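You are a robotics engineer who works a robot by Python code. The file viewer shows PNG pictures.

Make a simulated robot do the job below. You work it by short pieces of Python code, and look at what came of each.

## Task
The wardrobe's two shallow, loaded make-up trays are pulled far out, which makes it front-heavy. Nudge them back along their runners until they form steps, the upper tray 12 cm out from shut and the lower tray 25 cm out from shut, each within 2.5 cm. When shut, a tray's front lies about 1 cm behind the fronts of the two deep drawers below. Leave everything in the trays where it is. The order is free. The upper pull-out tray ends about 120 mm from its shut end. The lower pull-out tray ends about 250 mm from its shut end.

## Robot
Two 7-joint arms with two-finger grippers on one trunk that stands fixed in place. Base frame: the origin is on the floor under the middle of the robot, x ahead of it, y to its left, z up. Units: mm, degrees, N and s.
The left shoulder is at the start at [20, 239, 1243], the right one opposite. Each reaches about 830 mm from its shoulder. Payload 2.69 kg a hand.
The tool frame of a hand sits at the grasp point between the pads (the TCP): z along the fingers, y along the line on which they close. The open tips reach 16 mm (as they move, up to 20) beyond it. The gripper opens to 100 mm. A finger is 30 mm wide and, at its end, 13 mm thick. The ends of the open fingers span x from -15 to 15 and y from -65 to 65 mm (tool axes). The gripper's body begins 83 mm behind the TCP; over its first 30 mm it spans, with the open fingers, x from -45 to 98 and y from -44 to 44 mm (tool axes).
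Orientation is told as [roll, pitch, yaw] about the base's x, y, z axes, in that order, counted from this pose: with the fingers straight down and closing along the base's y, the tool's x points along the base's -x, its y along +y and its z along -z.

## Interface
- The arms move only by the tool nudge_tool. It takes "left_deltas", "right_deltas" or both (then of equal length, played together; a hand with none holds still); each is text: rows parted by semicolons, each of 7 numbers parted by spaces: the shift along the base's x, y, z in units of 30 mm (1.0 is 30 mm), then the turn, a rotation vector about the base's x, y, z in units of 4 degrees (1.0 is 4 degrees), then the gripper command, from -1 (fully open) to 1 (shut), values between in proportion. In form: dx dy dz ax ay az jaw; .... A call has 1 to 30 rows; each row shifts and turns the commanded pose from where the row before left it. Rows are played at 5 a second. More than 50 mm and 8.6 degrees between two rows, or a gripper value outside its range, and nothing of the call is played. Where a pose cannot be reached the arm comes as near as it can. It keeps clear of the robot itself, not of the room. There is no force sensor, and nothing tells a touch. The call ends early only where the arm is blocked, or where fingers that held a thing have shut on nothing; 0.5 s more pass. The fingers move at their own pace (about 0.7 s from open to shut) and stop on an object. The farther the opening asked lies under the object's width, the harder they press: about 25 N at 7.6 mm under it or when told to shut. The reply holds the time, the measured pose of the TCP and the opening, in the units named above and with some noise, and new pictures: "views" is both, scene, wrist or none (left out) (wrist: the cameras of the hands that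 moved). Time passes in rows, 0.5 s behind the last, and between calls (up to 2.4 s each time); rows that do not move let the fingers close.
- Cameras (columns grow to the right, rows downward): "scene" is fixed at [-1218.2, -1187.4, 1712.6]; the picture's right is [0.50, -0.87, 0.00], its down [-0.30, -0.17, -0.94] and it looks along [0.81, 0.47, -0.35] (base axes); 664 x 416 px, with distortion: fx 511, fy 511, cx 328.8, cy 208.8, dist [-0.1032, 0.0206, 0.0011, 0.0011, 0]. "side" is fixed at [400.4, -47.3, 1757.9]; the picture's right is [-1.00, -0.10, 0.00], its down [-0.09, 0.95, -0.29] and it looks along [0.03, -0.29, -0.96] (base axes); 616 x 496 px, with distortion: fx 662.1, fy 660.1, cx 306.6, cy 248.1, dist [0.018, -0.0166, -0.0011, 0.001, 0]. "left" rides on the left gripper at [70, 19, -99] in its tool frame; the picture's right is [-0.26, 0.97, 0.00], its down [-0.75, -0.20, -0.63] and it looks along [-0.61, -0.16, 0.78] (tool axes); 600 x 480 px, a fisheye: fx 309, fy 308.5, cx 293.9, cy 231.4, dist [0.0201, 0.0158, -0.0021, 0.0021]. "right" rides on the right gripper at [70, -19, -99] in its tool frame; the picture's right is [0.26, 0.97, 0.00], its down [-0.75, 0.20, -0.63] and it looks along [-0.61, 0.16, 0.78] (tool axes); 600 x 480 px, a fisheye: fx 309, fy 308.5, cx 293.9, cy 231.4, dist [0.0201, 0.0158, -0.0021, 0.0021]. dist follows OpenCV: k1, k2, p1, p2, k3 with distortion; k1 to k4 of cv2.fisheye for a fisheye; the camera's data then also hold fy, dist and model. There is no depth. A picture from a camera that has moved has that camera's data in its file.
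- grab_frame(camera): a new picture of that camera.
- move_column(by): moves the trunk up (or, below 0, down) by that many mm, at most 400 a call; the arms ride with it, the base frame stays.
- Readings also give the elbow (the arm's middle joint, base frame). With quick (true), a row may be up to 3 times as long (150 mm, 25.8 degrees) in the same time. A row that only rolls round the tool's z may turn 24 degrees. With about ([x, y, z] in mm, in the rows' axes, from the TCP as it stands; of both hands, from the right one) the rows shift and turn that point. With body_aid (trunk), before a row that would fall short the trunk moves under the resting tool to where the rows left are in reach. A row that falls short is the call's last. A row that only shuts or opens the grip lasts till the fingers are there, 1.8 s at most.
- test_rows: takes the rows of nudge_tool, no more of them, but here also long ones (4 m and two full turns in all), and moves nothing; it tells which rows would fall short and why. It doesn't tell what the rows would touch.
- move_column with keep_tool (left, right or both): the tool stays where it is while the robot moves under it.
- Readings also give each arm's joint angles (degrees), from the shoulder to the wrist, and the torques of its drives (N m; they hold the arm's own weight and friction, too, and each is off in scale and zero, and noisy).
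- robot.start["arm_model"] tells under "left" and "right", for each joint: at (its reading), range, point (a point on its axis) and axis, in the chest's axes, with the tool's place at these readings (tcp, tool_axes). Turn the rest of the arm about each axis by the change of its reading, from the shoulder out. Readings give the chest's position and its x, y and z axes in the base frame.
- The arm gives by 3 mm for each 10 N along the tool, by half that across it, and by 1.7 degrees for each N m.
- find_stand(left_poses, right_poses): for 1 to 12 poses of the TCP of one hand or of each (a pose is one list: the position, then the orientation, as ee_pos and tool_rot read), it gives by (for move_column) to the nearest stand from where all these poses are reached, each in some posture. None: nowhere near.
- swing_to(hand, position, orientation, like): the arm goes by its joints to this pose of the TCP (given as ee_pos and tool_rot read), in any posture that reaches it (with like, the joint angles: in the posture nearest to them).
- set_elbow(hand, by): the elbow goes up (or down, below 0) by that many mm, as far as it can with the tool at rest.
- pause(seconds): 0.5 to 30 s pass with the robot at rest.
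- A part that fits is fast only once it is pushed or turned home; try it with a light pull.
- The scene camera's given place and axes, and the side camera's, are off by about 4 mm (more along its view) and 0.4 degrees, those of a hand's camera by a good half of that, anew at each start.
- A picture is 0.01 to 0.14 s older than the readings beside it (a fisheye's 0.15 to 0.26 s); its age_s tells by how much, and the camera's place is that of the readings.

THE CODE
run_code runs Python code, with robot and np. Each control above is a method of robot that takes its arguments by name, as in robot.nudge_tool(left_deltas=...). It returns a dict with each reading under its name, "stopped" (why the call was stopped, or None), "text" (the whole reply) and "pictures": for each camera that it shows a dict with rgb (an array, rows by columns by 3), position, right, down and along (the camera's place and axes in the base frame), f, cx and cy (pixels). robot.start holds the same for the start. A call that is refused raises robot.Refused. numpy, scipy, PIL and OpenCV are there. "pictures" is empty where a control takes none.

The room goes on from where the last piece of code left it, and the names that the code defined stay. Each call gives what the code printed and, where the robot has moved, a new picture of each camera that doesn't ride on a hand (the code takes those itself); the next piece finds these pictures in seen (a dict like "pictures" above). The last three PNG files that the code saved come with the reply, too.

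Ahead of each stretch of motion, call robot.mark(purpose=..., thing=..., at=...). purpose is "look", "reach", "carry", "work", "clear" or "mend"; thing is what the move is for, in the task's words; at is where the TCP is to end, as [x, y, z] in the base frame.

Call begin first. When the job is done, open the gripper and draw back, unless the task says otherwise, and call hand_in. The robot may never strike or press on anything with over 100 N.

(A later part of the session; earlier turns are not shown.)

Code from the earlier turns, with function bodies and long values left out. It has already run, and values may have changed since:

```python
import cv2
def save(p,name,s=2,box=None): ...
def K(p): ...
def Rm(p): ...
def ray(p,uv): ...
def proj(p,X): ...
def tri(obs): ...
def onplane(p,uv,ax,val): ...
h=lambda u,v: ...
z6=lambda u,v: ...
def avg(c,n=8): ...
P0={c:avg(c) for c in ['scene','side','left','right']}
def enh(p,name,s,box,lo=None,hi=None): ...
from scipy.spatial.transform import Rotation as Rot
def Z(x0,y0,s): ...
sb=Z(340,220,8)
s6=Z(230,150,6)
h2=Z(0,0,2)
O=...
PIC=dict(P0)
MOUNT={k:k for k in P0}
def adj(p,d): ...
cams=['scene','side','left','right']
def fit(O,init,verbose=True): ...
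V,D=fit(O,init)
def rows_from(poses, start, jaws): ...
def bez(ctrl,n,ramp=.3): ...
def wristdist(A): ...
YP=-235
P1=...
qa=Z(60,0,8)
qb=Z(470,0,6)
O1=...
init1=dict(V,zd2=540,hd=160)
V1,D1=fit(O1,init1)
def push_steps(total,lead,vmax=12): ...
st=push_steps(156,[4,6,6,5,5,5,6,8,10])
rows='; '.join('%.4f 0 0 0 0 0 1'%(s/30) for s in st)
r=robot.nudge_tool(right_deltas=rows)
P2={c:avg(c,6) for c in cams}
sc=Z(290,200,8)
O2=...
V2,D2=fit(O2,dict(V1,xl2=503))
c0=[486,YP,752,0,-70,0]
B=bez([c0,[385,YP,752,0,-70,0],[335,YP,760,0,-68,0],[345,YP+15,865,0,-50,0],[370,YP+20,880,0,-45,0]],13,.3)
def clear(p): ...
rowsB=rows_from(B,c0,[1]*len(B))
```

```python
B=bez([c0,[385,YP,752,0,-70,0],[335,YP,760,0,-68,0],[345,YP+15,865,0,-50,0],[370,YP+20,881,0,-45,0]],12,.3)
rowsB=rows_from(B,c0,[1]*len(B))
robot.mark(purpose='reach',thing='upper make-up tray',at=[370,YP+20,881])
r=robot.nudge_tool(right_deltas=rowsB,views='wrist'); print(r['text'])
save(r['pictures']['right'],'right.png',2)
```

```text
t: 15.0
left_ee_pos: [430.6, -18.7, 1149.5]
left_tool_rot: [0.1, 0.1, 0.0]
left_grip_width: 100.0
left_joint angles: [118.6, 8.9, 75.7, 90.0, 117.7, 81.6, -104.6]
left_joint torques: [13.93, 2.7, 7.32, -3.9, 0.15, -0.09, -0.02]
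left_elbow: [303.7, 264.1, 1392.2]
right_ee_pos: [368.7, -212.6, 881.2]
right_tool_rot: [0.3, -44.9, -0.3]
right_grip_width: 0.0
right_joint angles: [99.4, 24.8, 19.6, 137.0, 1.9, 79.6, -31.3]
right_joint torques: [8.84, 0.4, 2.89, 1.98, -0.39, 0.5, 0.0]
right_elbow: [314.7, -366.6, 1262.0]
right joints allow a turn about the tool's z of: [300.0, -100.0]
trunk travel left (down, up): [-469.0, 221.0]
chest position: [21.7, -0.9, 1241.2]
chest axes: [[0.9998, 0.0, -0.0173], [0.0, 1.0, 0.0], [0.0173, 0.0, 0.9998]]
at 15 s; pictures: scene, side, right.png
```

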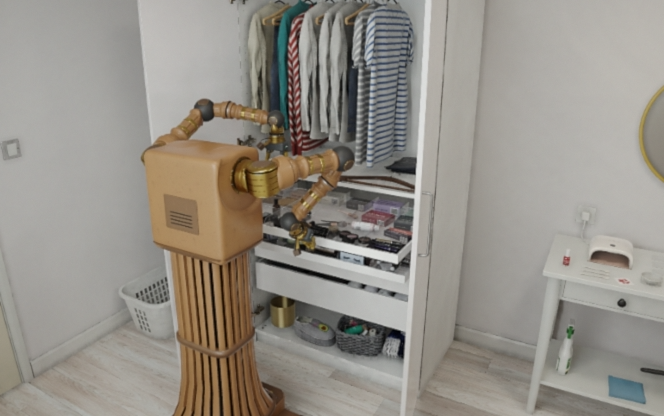

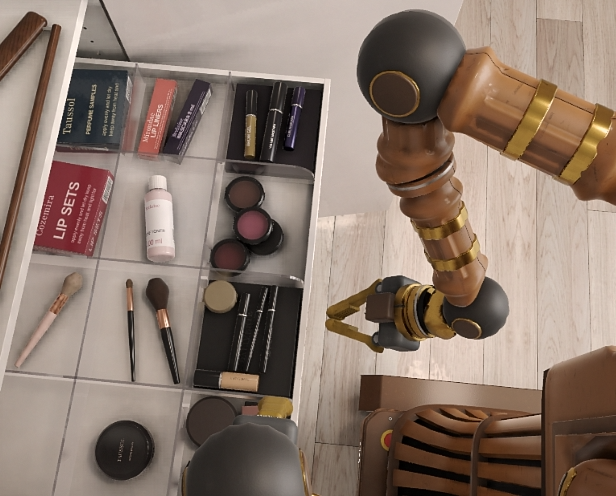

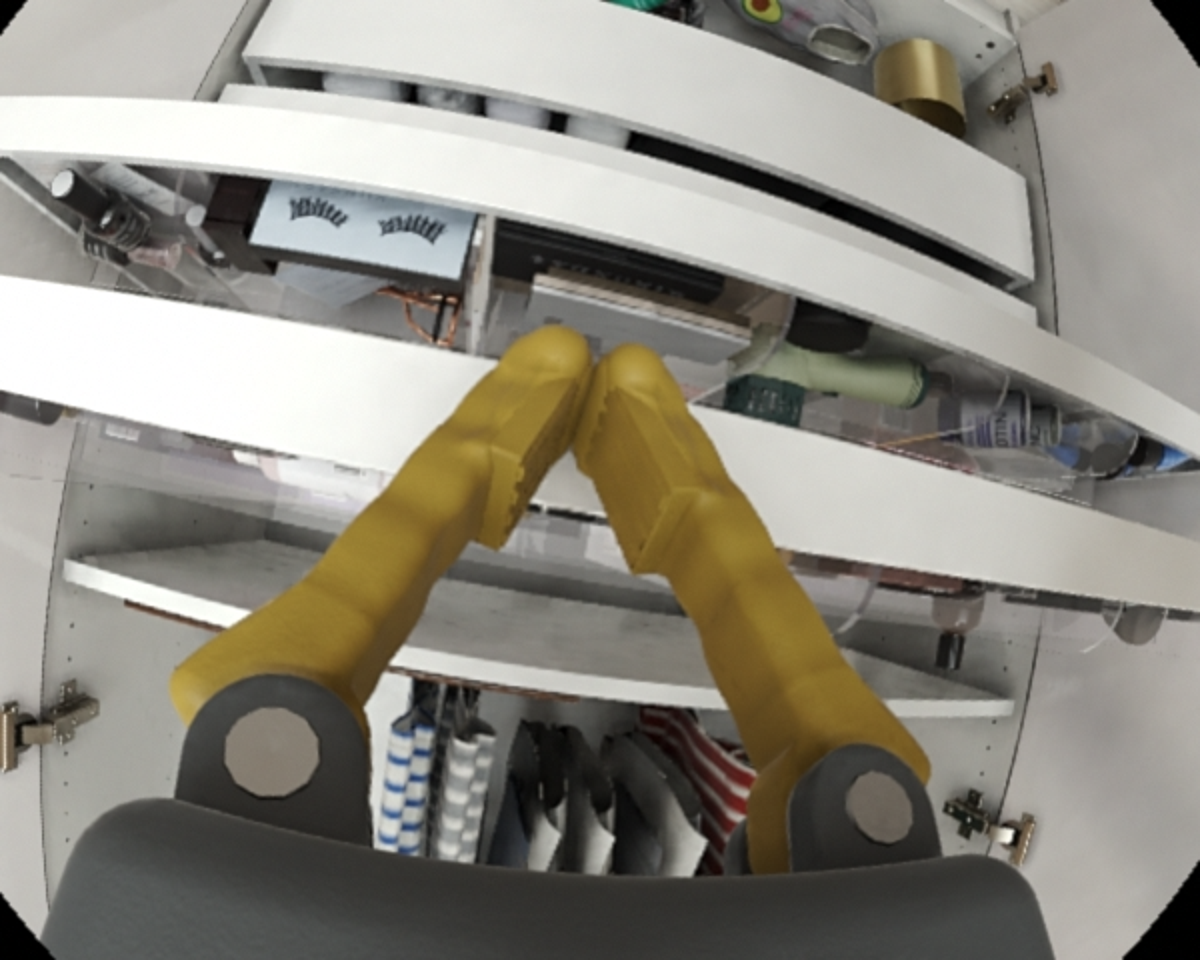

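```python
P3={c:avg(c,4) for c in cams}
Q3={c:adj(P3[c],D2[c]) for c in cams}
bt=tri([(Q3['right'],h2(948,668)),(adj(P0['scene'],D2['scene']),s6(277,295)),(adj(P0['right'],D2['right']),h2(979,612))]); print('bottle top',bt)
st=push_steps(247,[4,6,5,4,4,4,5,7,9,11],13)
print(np.round(st,1),len(st))
if bt[0][2]<1000 and len(st)<=30:
    rows='; '.join('%.4f 0 0 0 0 0 1'%(s/30) for s in st)
    robot.mark(purpose='work',thing='upper make-up tray',at=[617,YP+20,881])
    r=robot.nudge_tool(right_deltas=rows); print(r['text'])
    P4={c:avg(c,6) for c in cams}
    save(P4['right'],'right.png',2); save(P4['left'],'left.png',2); save(P4['side'],'side.png',2)
```

```text
bottle top (array([584.9, 104. , 952.9]), [[-0.8, -0.3], [-0.6, -0.2], [0.6, -0.3]])
[ 4.   6.   5.   4.   4.   4.   5.   7.   9.  11.  12.5 12.5 12.5 12.5
 12.5 12.5 12.5 12.5 12.5 12.5 12.5 12.5 12.5  9.   7.   5.   3.   1.5] 28
t: 21.2
left_ee_pos: [430.4, -18.7, 1149.6]
left_tool_rot: [0.1, 0.1, 0.0]
left_grip_width: 100.0
left_joint angles: [118.6, 8.9, 75.7, 90.0, 117.7, 81.6, -104.5]
left_joint torques: [14.43, 2.58, 6.98, -3.85, 0.12, -0.04, 0.02]
left_elbow: [303.7, 264.1, 1392.2]
right_ee_pos: [614.7, -213.0, 881.5]
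right_tool_rot: [0.4, -44.9, -0.3]
right_grip_width: 0.0
right_joint angles: [103.4, 15.4, 22.0, 90.0, 19.4, 33.1, -40.8]
right_joint torques: [15.23, -0.26, 4.69, -2.93, -0.53, 0.73, -0.07]
right_elbow: [332.4, -311.9, 1288.6]
right joints allow a turn about the tool's z of: [320.0, -130.0]
trunk travel left (down, up): [-469.0, 221.0]
chest position: [21.6, -0.9, 1241.3]
chest axes: [[0.9999, 0.0, -0.0172], [0.0, 1.0, 0.0001], [0.0172, -0.0001, 0.9999]]
at 21 s; pictures: scene, side, right.png, left.png, side.png
```

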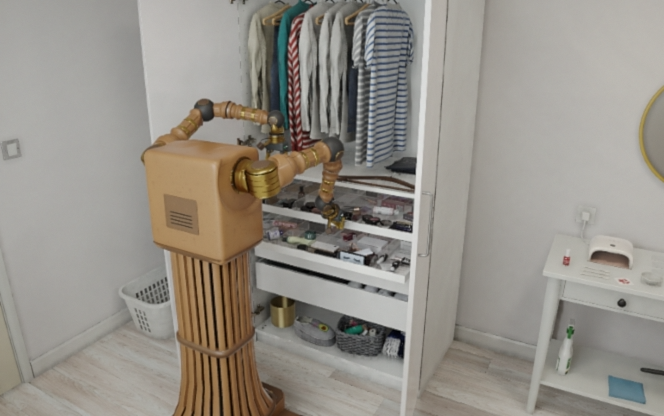

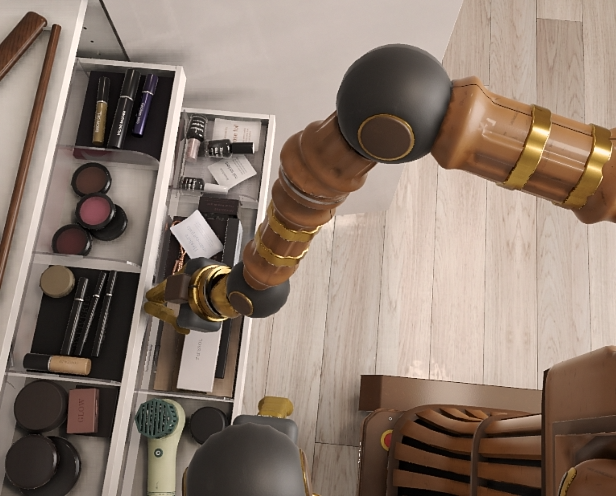

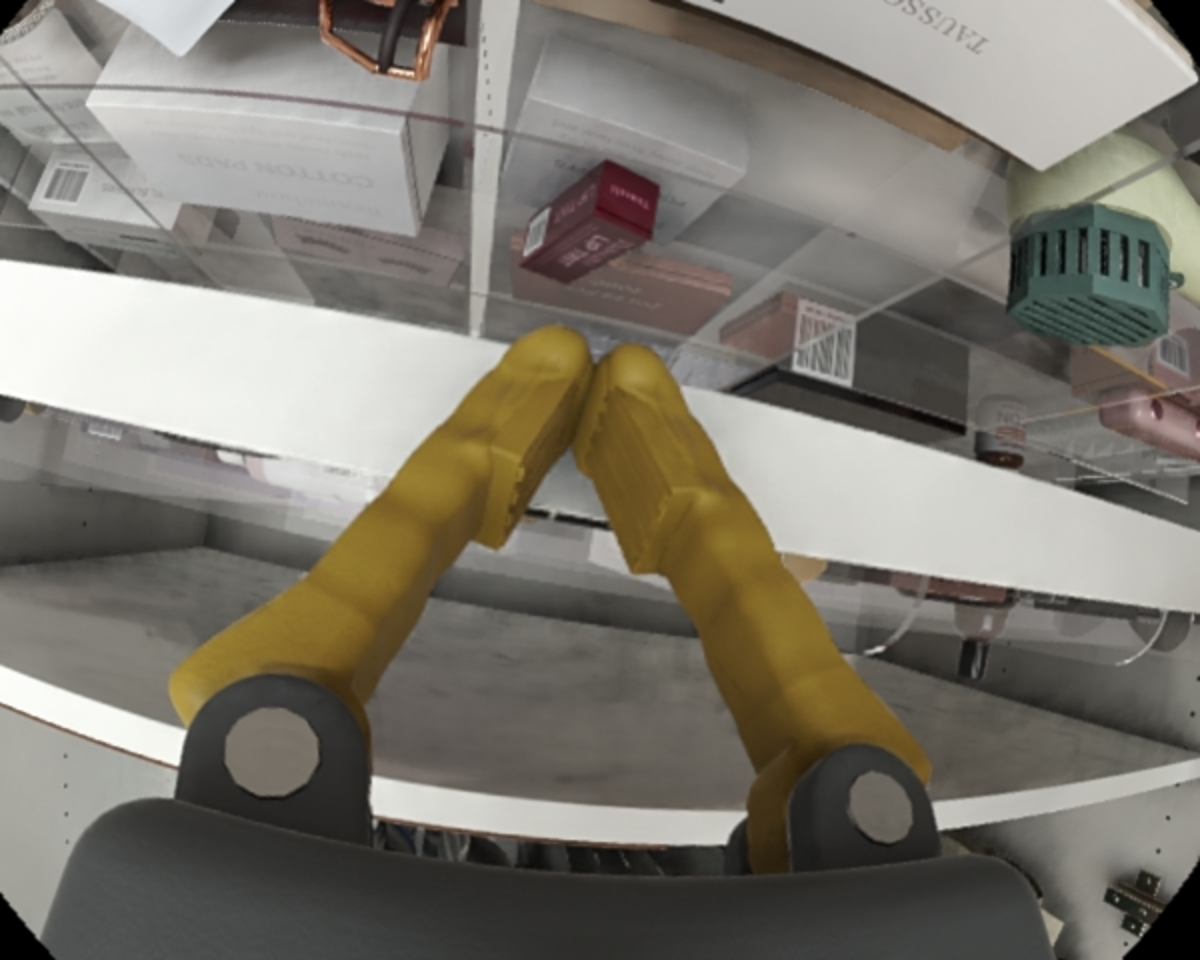

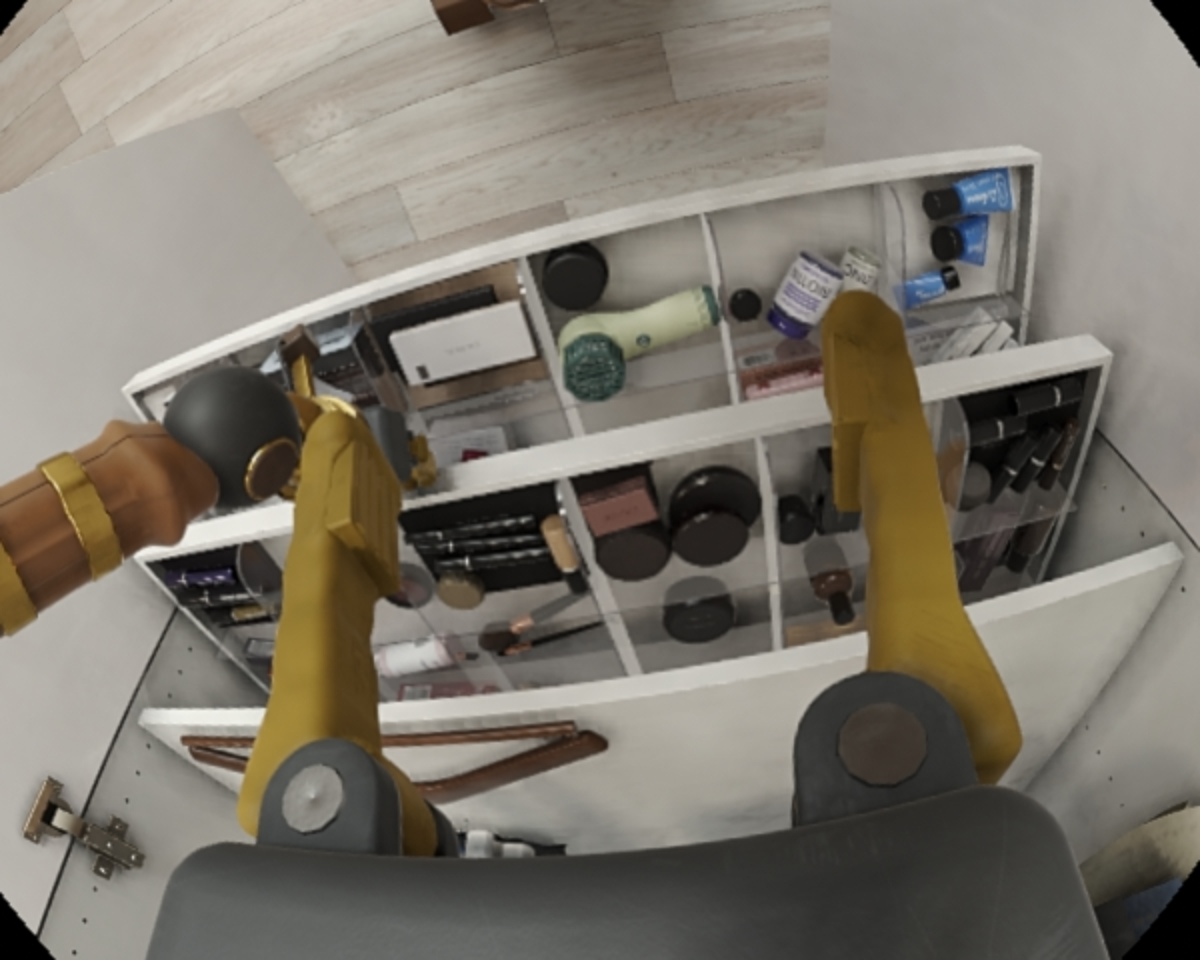

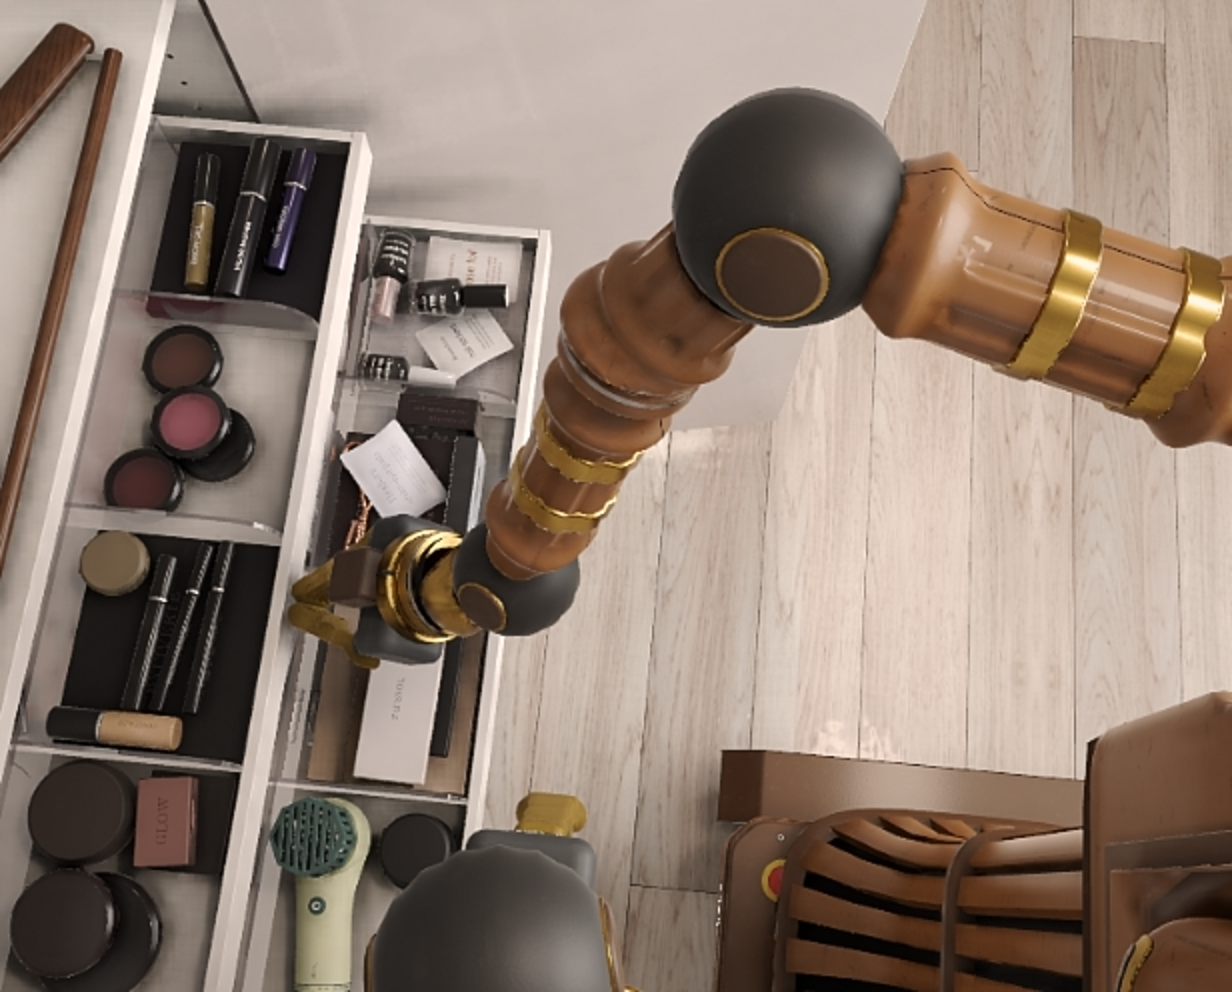

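```python
PIC['r3']=P3['right']; MOUNT['r3']='right'; PIC['l4']=P4['left']; MOUNT['l4']='left'
O4=O2+[('r3',h2(242,56),('xd','yr-gap','zd+hd')),('r3',h2(227,84),('xd','yr-gap','zd2')),('r3',h2(1026,179),('xd','yl+gap','zd')),('r3',h2(1034,281),('xd','yl+gap','zd+hd')),('r3',h2(1036,308),('xd','yl+gap','zd2')),
('side',h2(365,132),('xu2','yr','zu')),('side',h2(550,231),('xl3','yr','zl')),
('l4',h2(1113,355),('xu2','yl','zu')),('l4',h2(1089,334),('xu2','yl','zu-ht')),('l4',h2(1041,155),('xl3','yl','zl')),('l4',h2(122,389),('xl3','yr','zl'))]
V4,D4=fit(O4,dict(V2,xu2=636,xl3=504))
uo,lo=V4['xd']+10-V4['xu2'],V4['xd']+10-V4['xl3']; print('upper out',uo,'lower out',lo)
if abs(uo-120)<10 and abs(lo-250)<10:
    c1=[617,YP+20,881,0,-45,0]
    C=bez([c1,[560,YP+20,890,0,-45,0],[450,YP,1000,0,-32,0]],9,.35)
    rowsC=rows_from(C,c1,[1,1,.6,0,-.6,-1,-1,-1,-1])
    t=robot.test_rows(right_deltas=rowsC); print(t['text'])
    if t['text'].startswith('every row'):
        robot.mark(purpose='clear',thing='upper make-up tray',at=[450,YP,1000])
        r=robot.nudge_tool(right_deltas=rowsC); print(r['text'])
```

```text
{'psi': (0.1, 0.0), 'xu': (410.2, 0.7), 'xl': (370.2, 1.0), 'zu': (894.8, 1.2), 'zl': (768.6, 1.0), 'ht': (35.6, 0.4), 'yr': (-569.7, 1.9), 'yl': (365.1, 2.3), 'xs': (739.3, 1.7), 'zs': (1029.0, 1.5), 'ts': (18.7, 0.8), 'ysr': (-587.6, 3.7), 'ysl': (381.9, 2.8), 'xd': (746.4, 1.5), 'zd': (340.5, 2.3), 'gap': (5.0, 1.5), 'zd2': (539.7, 1.5), 'hd': (161.3, 0.9), 'xl2': (504.2, 1.5), 'xu2': (631.3, 0.9), 'xl3': (498.6, 1.0)}
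scene [ 0.84  0.79 -3.92 -0.26 -0.51 -0.18]
side [ 1.21  0.39 -1.6   0.03 -0.24  0.02]
left [-2.22 -3.26 -2.01 -0.01  0.04  0.18]
right [ 1.88 -0.34  0.73  0.11  0.06 -0.05]
rms 0.4601497555972305 [(18, 'left', [-1.8, 0.2]), (47, 'r1', [-0.2, 1.1]), (50, 'r1', [0.2, -2.5]), (51, 'r1', [-0.2, 1.4]), (52, 'r1', [0.1, -1.5]), (61, 'r2', [-0.2, 1.3]), (66, 'r3', [-0.5, -0.8]), (71, 'l4', [1.1, 0.2]), (73, 'l4', [1.7, -0.4])]
upper out 125.10591364567108 lower out 257.83648737108393
every row is in reach
t: 23.5
left_ee_pos: [430.5, -18.6, 1149.2]
left_tool_rot: [0.1, 0.1, 0.0]
left_grip_width: 100.0
left_joint angles: [118.7, 8.9, 75.7, 89.9, 117.7, 81.6, -104.6]
left_joint torques: [14.46, 3.22, 7.39, -3.91, 0.25, 0.06, -0.02]
left_elbow: [303.7, 264.1, 1392.2]
right_ee_pos: [449.5, -232.3, 1001.0]
right_tool_rot: [0.2, -32.0, -0.1]
right_grip_width: 99.5
right_joint angles: [137.7, 20.1, 12.8, 132.2, 33.8, 32.4, -45.7]
right_joint torques: [10.02, -1.69, 2.84, -1.45, -0.04, 0.24, 0.01]
right_elbow: [245.7, -343.5, 1449.1]
right joints allow a turn about the tool's z of: [270.0, -150.0]
trunk travel left (down, up): [-469.0, 221.0]
chest position: [21.2, -1.0, 1242.0]
chest axes: [[0.9998, 0.0, -0.0174], [0.0, 1.0, -0.0001], [0.0174, 0.0001, 0.9998]]
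at 23 s; pictures: scene, side
```

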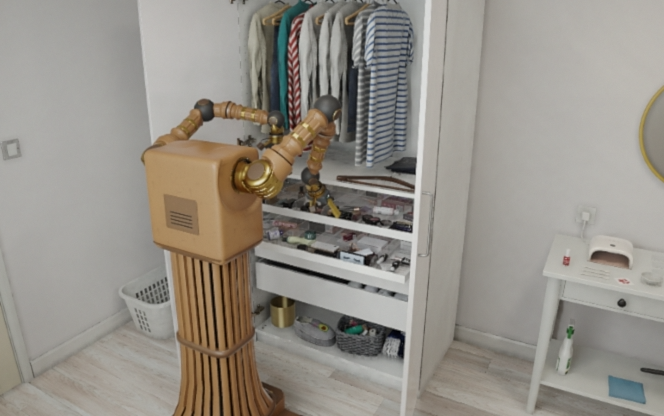

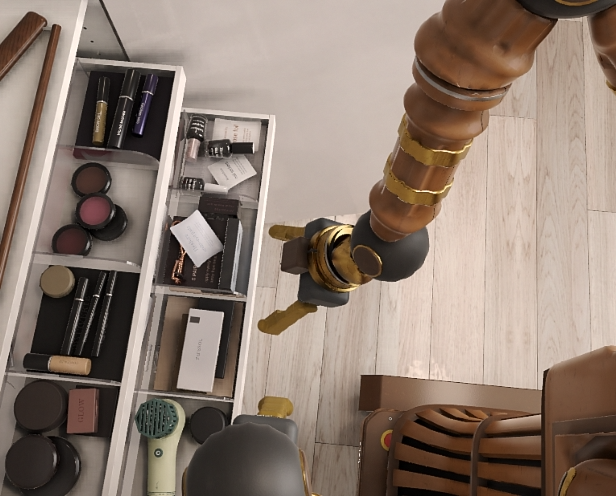

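```python
P5={c:avg(c,6) for c in cams}
def shift(a,b,box):
    g=lambda p:cv2.cvtColor(p['rgb'],cv2.COLOR_RGB2GRAY)[box[1]:box[3],box[0]:box[2]].astype(np.float32)
    w=np.eye(2,3,dtype=np.float32); cc,w=cv2.findTransformECC(g(a),g(b),w,cv2.MOTION_TRANSLATION); return round(cc,3),w[:,2].round(2)
print('upper',shift(P4['side'],P5['side'],(90,55,180,260)),'lower',shift(P4['side'],P5['side'],(190,100,279,190)))
print('lower since its push',shift(P2['scene'],P5['scene'],(385,270,407,288)),'shelf',shift(P0['side'],P5['side'],(0,0,130,55)))
save(P5['right'],'right.png',2); save(P5['left'],'left.png',2)
save(np.hstack([p['scene']['rgb'][240:300,335:415] for p in (P2,P3,P5)]),'c.png',6)
```

```text
upper (0.998, array([-0.02,  0.02], dtype=float32)) lower (0.986, array([ 0.  , -0.01], dtype=float32))
lower since its push (0.928, array([-0.95, -0.6 ], dtype=float32)) shelf (0.999, array([ 0.05, -0.01], dtype=float32))
at 23 s; pictures: right.png, left.png, c.png
```

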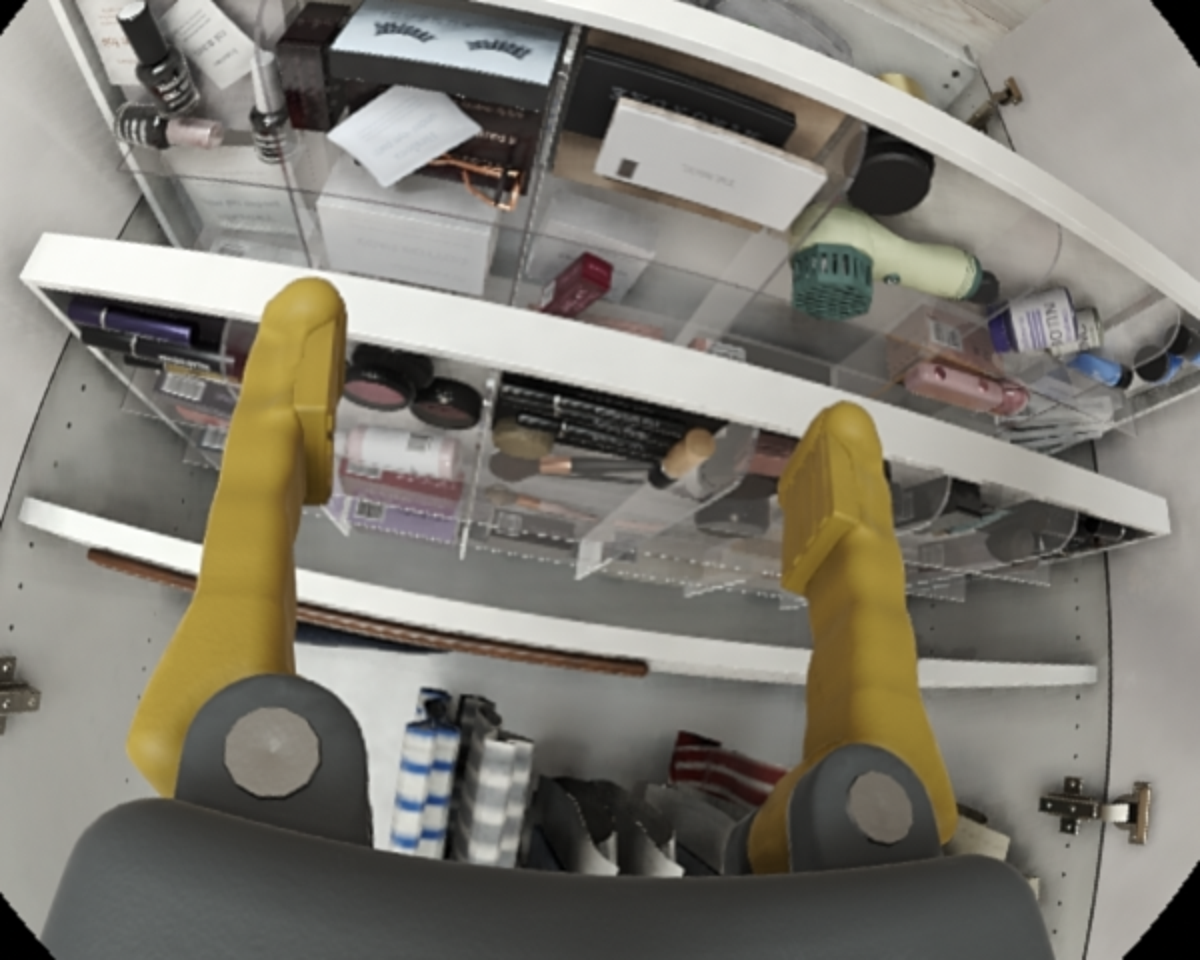

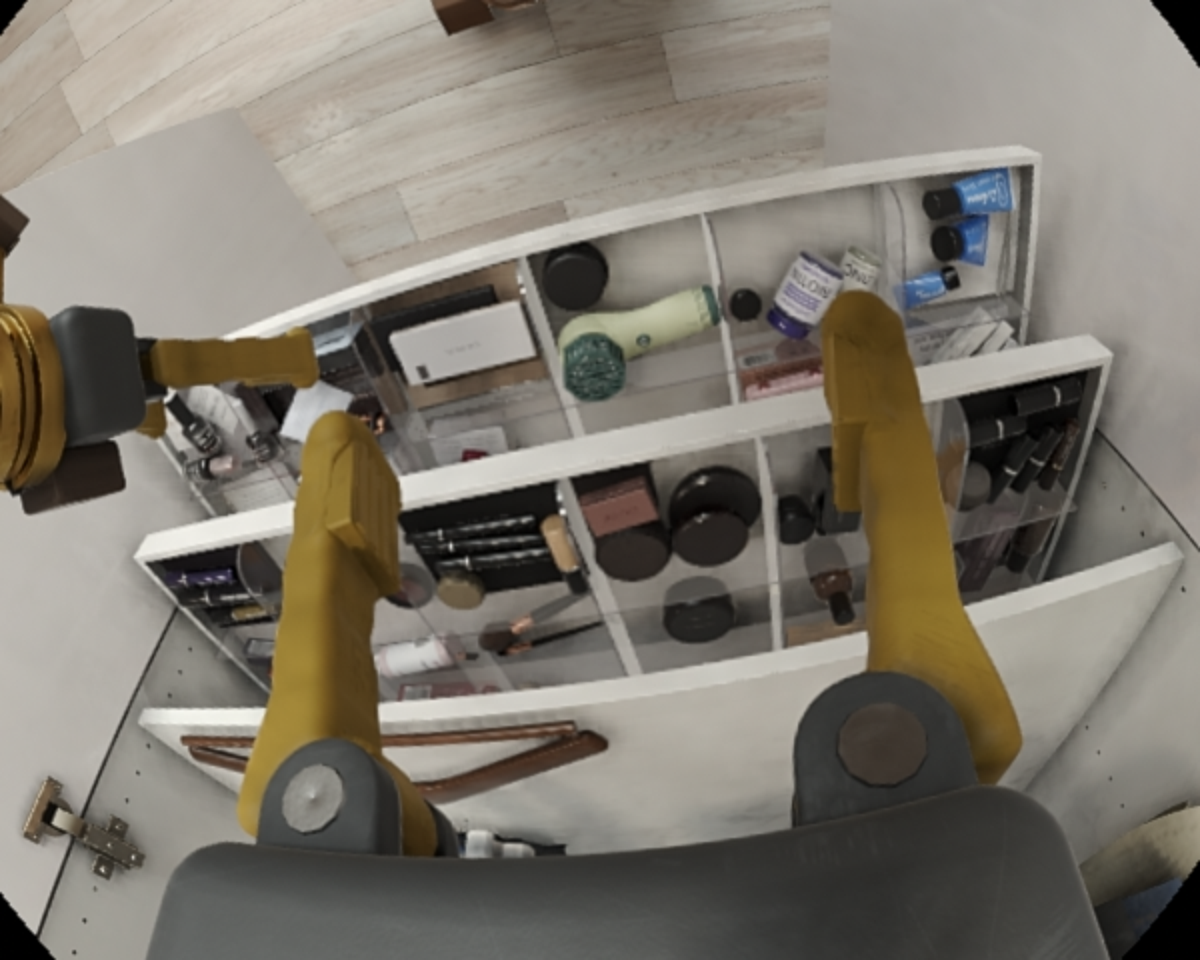

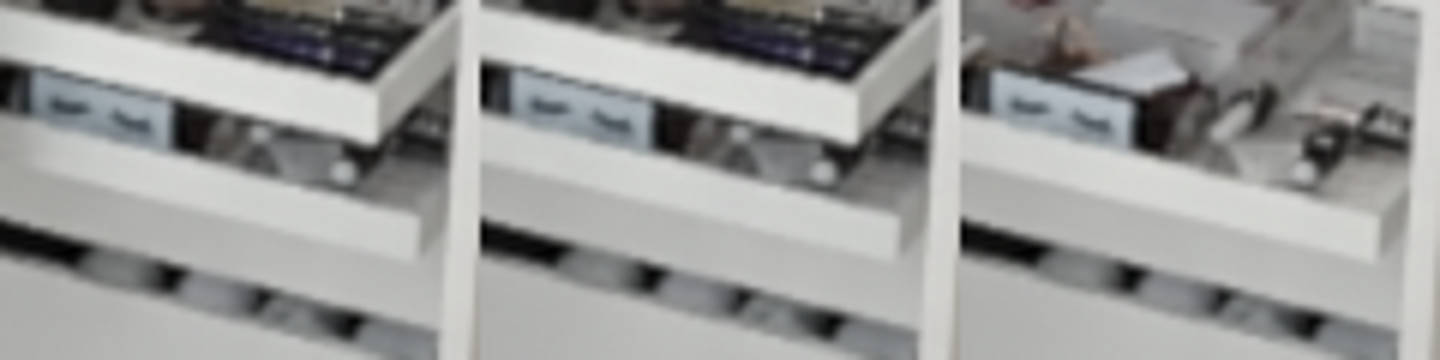

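Request:
hand_in()

```text
Handed in.
```

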